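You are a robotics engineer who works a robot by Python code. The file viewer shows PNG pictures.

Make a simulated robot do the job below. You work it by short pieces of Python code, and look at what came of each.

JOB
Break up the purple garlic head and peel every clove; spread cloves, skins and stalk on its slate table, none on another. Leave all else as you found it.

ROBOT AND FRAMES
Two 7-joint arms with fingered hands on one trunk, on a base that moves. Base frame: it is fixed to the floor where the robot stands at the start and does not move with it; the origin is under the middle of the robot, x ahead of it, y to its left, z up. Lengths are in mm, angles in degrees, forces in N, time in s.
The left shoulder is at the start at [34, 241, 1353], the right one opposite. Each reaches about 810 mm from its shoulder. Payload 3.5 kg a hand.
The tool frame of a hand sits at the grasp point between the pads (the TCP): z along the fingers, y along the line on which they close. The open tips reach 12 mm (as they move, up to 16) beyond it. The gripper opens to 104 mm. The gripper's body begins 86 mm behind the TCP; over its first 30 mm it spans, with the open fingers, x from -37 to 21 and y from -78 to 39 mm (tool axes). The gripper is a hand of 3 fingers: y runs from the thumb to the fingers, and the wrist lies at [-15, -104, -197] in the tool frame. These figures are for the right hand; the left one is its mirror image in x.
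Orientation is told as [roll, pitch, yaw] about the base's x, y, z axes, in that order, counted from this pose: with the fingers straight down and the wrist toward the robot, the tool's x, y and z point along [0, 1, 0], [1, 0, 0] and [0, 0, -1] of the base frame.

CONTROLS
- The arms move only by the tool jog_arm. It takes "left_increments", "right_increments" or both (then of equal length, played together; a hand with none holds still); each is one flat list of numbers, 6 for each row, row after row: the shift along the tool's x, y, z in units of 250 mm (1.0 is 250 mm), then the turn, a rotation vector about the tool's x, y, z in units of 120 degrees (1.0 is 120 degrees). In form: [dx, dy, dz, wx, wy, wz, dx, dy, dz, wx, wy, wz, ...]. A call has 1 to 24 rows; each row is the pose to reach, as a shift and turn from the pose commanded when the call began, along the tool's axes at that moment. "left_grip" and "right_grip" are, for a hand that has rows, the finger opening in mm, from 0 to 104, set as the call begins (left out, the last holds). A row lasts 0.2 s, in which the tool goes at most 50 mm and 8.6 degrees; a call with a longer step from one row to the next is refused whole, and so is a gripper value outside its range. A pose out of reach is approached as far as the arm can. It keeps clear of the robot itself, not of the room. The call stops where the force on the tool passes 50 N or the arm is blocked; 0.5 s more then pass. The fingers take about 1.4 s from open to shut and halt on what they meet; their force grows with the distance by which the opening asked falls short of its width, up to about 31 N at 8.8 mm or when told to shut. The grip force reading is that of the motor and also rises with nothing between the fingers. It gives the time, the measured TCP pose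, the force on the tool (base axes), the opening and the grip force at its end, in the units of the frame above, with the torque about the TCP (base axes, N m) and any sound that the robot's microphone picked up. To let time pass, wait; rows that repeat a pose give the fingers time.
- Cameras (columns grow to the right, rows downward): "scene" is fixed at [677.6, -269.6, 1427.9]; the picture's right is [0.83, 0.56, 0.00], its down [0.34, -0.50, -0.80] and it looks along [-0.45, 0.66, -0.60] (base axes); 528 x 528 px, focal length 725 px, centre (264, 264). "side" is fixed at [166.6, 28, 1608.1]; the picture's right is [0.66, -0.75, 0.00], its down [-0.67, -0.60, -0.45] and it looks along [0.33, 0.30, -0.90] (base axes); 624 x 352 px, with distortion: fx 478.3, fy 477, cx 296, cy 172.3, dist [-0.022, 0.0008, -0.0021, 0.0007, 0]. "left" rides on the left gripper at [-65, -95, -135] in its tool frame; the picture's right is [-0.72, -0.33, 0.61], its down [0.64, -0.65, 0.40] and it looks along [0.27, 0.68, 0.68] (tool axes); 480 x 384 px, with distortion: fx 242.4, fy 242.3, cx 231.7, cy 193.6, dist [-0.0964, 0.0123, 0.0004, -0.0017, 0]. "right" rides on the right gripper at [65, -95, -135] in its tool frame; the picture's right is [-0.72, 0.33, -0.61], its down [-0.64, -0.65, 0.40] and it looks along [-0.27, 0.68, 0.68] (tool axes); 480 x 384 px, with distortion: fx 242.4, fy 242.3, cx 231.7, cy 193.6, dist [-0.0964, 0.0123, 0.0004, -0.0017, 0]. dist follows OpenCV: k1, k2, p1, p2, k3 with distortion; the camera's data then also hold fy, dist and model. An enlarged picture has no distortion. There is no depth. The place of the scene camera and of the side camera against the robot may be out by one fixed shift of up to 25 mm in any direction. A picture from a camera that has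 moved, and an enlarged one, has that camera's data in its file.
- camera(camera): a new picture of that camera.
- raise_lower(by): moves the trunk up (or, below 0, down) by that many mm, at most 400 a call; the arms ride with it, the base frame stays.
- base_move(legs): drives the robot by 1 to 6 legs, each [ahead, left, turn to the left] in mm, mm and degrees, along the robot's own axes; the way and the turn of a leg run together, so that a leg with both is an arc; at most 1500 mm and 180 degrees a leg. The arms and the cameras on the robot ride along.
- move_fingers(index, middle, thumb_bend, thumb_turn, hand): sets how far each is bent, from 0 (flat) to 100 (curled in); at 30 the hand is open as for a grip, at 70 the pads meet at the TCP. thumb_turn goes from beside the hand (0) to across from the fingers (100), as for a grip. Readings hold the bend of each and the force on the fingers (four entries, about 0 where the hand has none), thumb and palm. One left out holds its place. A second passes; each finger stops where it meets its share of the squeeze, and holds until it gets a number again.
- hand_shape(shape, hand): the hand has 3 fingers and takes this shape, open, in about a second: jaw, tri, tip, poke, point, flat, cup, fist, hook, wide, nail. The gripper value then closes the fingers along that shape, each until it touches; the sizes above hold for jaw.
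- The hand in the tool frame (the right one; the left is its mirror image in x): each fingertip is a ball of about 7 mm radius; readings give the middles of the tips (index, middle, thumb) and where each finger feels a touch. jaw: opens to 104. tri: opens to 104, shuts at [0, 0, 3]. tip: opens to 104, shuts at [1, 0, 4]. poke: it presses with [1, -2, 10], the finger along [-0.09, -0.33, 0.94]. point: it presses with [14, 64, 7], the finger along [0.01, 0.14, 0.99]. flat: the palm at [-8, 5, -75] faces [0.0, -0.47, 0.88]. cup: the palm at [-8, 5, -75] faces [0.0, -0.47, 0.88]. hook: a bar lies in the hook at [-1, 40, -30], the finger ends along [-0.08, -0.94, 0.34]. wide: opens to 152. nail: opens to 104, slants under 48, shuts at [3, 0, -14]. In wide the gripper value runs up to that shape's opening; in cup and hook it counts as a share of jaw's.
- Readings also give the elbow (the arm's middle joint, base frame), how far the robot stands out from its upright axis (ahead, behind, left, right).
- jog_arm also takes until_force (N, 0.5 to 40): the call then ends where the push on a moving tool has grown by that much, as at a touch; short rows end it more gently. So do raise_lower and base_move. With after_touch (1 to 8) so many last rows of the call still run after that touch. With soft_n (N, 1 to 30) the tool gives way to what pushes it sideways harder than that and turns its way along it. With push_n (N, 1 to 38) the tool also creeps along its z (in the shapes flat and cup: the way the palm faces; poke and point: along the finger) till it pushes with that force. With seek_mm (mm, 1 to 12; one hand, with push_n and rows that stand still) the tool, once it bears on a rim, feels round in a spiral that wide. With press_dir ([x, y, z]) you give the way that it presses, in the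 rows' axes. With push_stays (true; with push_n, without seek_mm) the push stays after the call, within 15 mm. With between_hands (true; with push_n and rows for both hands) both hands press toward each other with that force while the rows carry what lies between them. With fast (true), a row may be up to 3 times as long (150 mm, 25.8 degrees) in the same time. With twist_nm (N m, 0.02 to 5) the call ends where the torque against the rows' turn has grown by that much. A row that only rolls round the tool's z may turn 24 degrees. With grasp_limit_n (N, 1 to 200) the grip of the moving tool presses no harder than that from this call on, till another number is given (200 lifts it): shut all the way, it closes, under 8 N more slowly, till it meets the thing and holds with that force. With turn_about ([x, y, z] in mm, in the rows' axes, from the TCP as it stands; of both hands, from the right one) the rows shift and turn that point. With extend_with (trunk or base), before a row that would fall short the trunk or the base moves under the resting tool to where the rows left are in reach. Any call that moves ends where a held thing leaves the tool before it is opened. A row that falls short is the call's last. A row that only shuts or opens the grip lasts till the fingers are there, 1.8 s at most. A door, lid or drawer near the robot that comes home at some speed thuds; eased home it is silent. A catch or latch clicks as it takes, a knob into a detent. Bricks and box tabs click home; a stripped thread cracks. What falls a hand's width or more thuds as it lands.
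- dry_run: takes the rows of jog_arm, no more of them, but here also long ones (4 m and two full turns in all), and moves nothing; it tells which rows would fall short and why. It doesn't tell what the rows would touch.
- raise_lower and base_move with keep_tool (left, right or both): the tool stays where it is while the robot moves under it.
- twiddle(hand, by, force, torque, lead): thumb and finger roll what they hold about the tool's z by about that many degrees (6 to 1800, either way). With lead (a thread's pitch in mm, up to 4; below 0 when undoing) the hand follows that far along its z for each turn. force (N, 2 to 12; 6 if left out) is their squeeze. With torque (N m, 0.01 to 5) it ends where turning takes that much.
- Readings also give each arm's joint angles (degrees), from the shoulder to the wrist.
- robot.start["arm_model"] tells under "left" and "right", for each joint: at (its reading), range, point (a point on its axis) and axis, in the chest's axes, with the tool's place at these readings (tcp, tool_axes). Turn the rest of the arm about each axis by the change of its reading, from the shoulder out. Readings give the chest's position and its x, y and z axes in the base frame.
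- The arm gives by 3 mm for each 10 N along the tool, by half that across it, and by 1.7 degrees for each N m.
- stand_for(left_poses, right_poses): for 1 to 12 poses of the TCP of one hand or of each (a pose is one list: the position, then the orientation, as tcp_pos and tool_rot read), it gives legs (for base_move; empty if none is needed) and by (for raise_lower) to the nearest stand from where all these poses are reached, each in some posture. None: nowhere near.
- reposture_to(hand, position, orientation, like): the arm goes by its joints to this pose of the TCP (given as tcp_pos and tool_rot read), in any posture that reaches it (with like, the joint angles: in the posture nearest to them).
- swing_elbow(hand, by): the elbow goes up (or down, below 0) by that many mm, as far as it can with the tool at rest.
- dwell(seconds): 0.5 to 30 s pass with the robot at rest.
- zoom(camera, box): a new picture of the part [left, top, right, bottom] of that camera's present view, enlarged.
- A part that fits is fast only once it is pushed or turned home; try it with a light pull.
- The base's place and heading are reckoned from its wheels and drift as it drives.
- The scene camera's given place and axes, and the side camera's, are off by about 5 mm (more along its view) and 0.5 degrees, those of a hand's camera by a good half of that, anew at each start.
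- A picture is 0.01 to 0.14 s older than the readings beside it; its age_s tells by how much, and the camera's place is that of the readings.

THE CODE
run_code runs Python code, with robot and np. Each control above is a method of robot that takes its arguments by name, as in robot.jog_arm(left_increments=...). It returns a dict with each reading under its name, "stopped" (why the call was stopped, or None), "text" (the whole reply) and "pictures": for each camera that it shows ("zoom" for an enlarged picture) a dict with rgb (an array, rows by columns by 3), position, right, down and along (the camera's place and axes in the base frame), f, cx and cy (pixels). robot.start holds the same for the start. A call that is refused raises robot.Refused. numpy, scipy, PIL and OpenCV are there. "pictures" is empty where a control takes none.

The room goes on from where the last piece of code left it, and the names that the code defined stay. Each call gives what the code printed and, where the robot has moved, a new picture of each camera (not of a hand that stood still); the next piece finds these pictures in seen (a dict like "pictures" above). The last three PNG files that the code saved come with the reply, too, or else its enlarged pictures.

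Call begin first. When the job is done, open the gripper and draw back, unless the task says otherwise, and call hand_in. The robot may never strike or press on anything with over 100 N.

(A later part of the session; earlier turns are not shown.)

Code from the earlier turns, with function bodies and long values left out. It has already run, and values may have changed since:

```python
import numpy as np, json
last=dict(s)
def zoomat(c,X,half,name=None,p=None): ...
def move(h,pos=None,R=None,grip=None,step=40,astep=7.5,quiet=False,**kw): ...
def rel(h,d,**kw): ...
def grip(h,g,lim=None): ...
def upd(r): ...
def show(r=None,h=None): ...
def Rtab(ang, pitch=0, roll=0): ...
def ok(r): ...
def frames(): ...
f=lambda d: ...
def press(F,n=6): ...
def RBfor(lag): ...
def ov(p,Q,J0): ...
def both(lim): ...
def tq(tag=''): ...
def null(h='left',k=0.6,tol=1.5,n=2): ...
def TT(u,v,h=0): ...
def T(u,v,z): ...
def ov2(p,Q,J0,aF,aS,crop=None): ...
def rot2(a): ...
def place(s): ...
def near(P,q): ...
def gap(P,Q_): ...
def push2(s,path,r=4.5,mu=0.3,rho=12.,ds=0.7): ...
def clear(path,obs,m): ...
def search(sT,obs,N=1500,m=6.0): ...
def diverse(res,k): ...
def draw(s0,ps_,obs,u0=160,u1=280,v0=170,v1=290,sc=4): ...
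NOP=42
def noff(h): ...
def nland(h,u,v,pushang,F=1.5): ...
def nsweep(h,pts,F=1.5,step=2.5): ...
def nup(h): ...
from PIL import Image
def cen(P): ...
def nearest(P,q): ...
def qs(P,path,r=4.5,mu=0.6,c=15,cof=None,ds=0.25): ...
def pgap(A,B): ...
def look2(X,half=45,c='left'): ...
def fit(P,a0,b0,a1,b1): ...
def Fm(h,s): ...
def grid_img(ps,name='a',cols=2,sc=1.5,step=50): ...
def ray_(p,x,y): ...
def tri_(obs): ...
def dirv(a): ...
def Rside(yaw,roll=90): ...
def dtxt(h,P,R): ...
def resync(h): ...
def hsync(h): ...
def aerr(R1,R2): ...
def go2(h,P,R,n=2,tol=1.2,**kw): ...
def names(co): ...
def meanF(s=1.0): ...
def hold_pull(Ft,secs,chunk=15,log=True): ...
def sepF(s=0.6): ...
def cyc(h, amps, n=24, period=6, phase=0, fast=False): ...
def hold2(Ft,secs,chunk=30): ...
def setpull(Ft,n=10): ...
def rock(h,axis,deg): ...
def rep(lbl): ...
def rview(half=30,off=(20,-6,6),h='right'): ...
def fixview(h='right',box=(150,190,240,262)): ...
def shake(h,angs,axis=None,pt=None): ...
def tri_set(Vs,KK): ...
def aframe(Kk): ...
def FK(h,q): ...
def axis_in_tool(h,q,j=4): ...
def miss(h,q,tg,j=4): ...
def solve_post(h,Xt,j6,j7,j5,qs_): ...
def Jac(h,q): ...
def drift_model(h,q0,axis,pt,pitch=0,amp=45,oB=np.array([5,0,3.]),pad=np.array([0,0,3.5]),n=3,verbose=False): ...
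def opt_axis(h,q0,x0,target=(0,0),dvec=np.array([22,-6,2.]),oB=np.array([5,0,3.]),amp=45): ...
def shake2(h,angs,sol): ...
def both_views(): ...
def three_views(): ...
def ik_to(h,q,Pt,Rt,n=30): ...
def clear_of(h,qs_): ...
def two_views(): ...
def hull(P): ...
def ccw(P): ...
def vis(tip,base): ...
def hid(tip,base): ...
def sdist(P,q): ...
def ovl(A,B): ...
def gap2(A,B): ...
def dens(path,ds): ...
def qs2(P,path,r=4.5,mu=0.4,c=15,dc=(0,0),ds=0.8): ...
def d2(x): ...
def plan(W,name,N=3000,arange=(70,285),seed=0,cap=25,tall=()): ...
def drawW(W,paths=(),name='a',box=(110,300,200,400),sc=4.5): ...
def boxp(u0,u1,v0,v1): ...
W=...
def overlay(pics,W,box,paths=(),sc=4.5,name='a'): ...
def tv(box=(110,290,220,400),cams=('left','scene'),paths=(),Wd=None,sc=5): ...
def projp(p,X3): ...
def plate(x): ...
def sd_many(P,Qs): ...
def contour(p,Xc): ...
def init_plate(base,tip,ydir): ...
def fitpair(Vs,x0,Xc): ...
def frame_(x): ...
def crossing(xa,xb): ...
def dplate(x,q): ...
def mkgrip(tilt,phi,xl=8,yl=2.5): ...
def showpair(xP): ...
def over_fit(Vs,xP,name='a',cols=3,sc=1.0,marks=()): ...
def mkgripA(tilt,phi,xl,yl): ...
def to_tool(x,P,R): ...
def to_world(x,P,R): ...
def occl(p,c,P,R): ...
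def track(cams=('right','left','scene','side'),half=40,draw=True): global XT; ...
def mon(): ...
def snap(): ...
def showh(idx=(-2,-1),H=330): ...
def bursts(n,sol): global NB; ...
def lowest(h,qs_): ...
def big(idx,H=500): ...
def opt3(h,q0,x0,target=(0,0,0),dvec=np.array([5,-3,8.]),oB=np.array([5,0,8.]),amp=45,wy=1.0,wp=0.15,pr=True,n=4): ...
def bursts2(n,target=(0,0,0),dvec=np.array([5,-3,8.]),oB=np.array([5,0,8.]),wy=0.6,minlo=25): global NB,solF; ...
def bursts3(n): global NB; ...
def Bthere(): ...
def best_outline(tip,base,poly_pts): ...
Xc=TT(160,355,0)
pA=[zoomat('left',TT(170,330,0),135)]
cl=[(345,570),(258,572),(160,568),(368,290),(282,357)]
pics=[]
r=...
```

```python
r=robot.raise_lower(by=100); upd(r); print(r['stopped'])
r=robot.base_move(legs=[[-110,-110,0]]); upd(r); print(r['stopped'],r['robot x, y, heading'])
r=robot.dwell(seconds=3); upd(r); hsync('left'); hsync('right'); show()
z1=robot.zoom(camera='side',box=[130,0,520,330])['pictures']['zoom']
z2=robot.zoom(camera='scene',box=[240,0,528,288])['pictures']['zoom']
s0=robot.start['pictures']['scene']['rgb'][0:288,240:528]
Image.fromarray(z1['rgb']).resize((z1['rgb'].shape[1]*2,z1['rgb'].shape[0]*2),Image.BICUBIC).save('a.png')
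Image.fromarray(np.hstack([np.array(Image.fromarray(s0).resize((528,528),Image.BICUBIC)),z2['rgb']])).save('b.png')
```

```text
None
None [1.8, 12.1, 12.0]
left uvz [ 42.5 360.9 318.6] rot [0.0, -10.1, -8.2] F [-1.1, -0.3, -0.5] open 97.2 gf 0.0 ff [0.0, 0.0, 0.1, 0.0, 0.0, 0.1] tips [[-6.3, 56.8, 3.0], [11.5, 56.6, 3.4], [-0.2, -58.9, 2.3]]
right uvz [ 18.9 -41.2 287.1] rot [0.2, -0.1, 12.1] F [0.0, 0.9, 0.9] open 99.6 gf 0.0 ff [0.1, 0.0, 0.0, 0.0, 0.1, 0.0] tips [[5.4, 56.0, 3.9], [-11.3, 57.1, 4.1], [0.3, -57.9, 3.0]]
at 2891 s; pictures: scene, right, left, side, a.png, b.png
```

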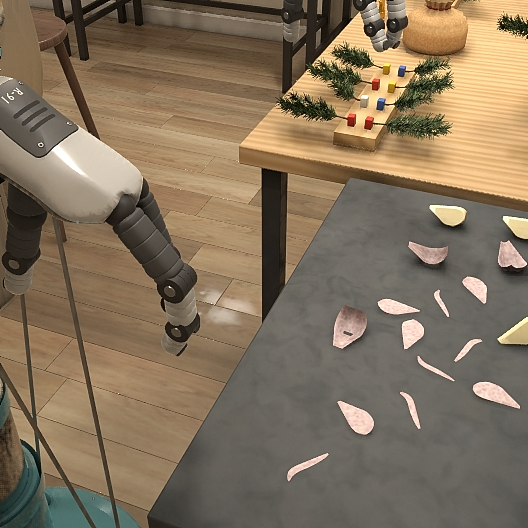

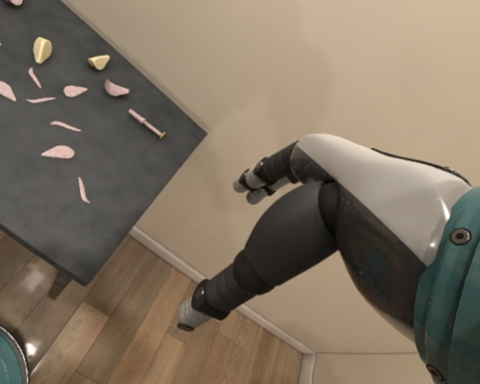

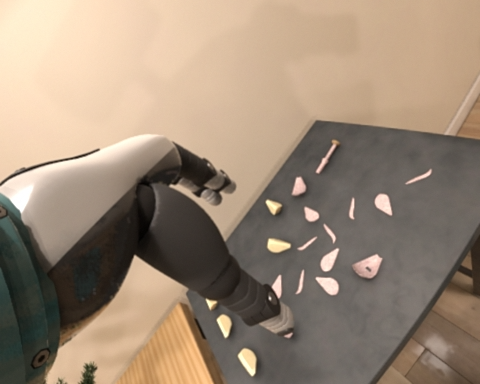

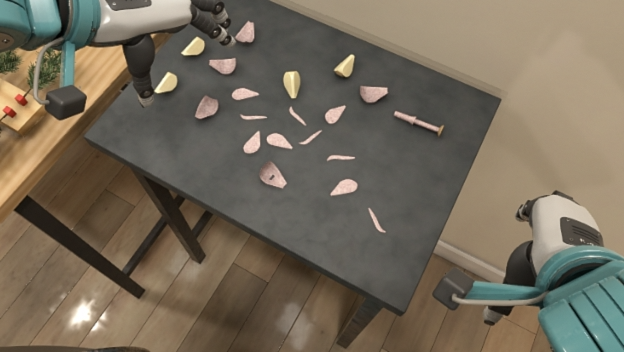

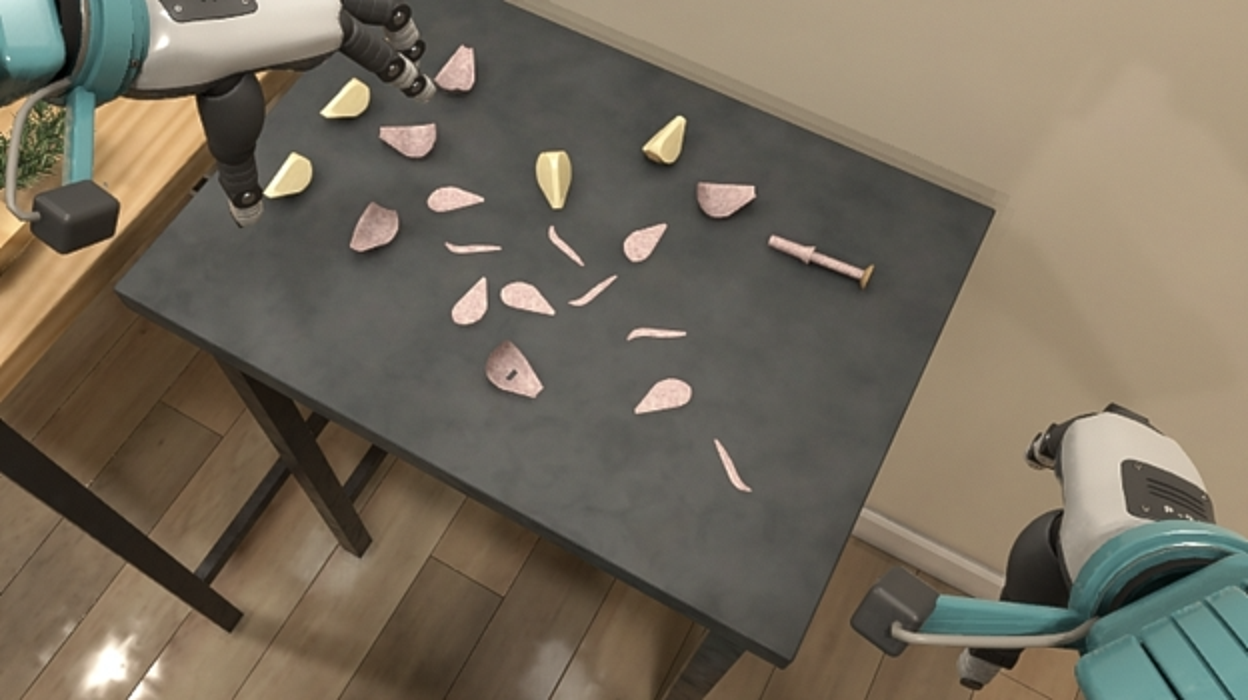

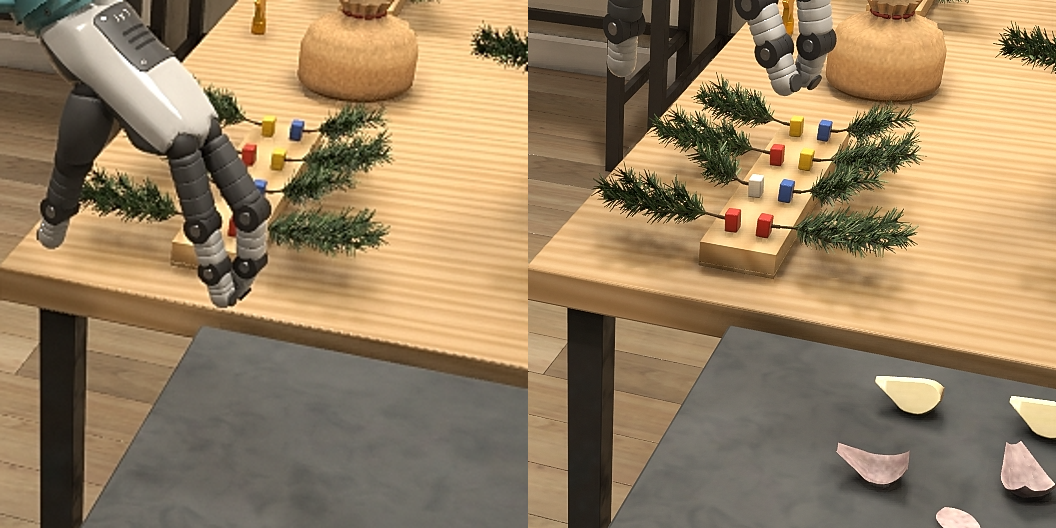

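Request:
hand_in()

```text
Handed in.
```

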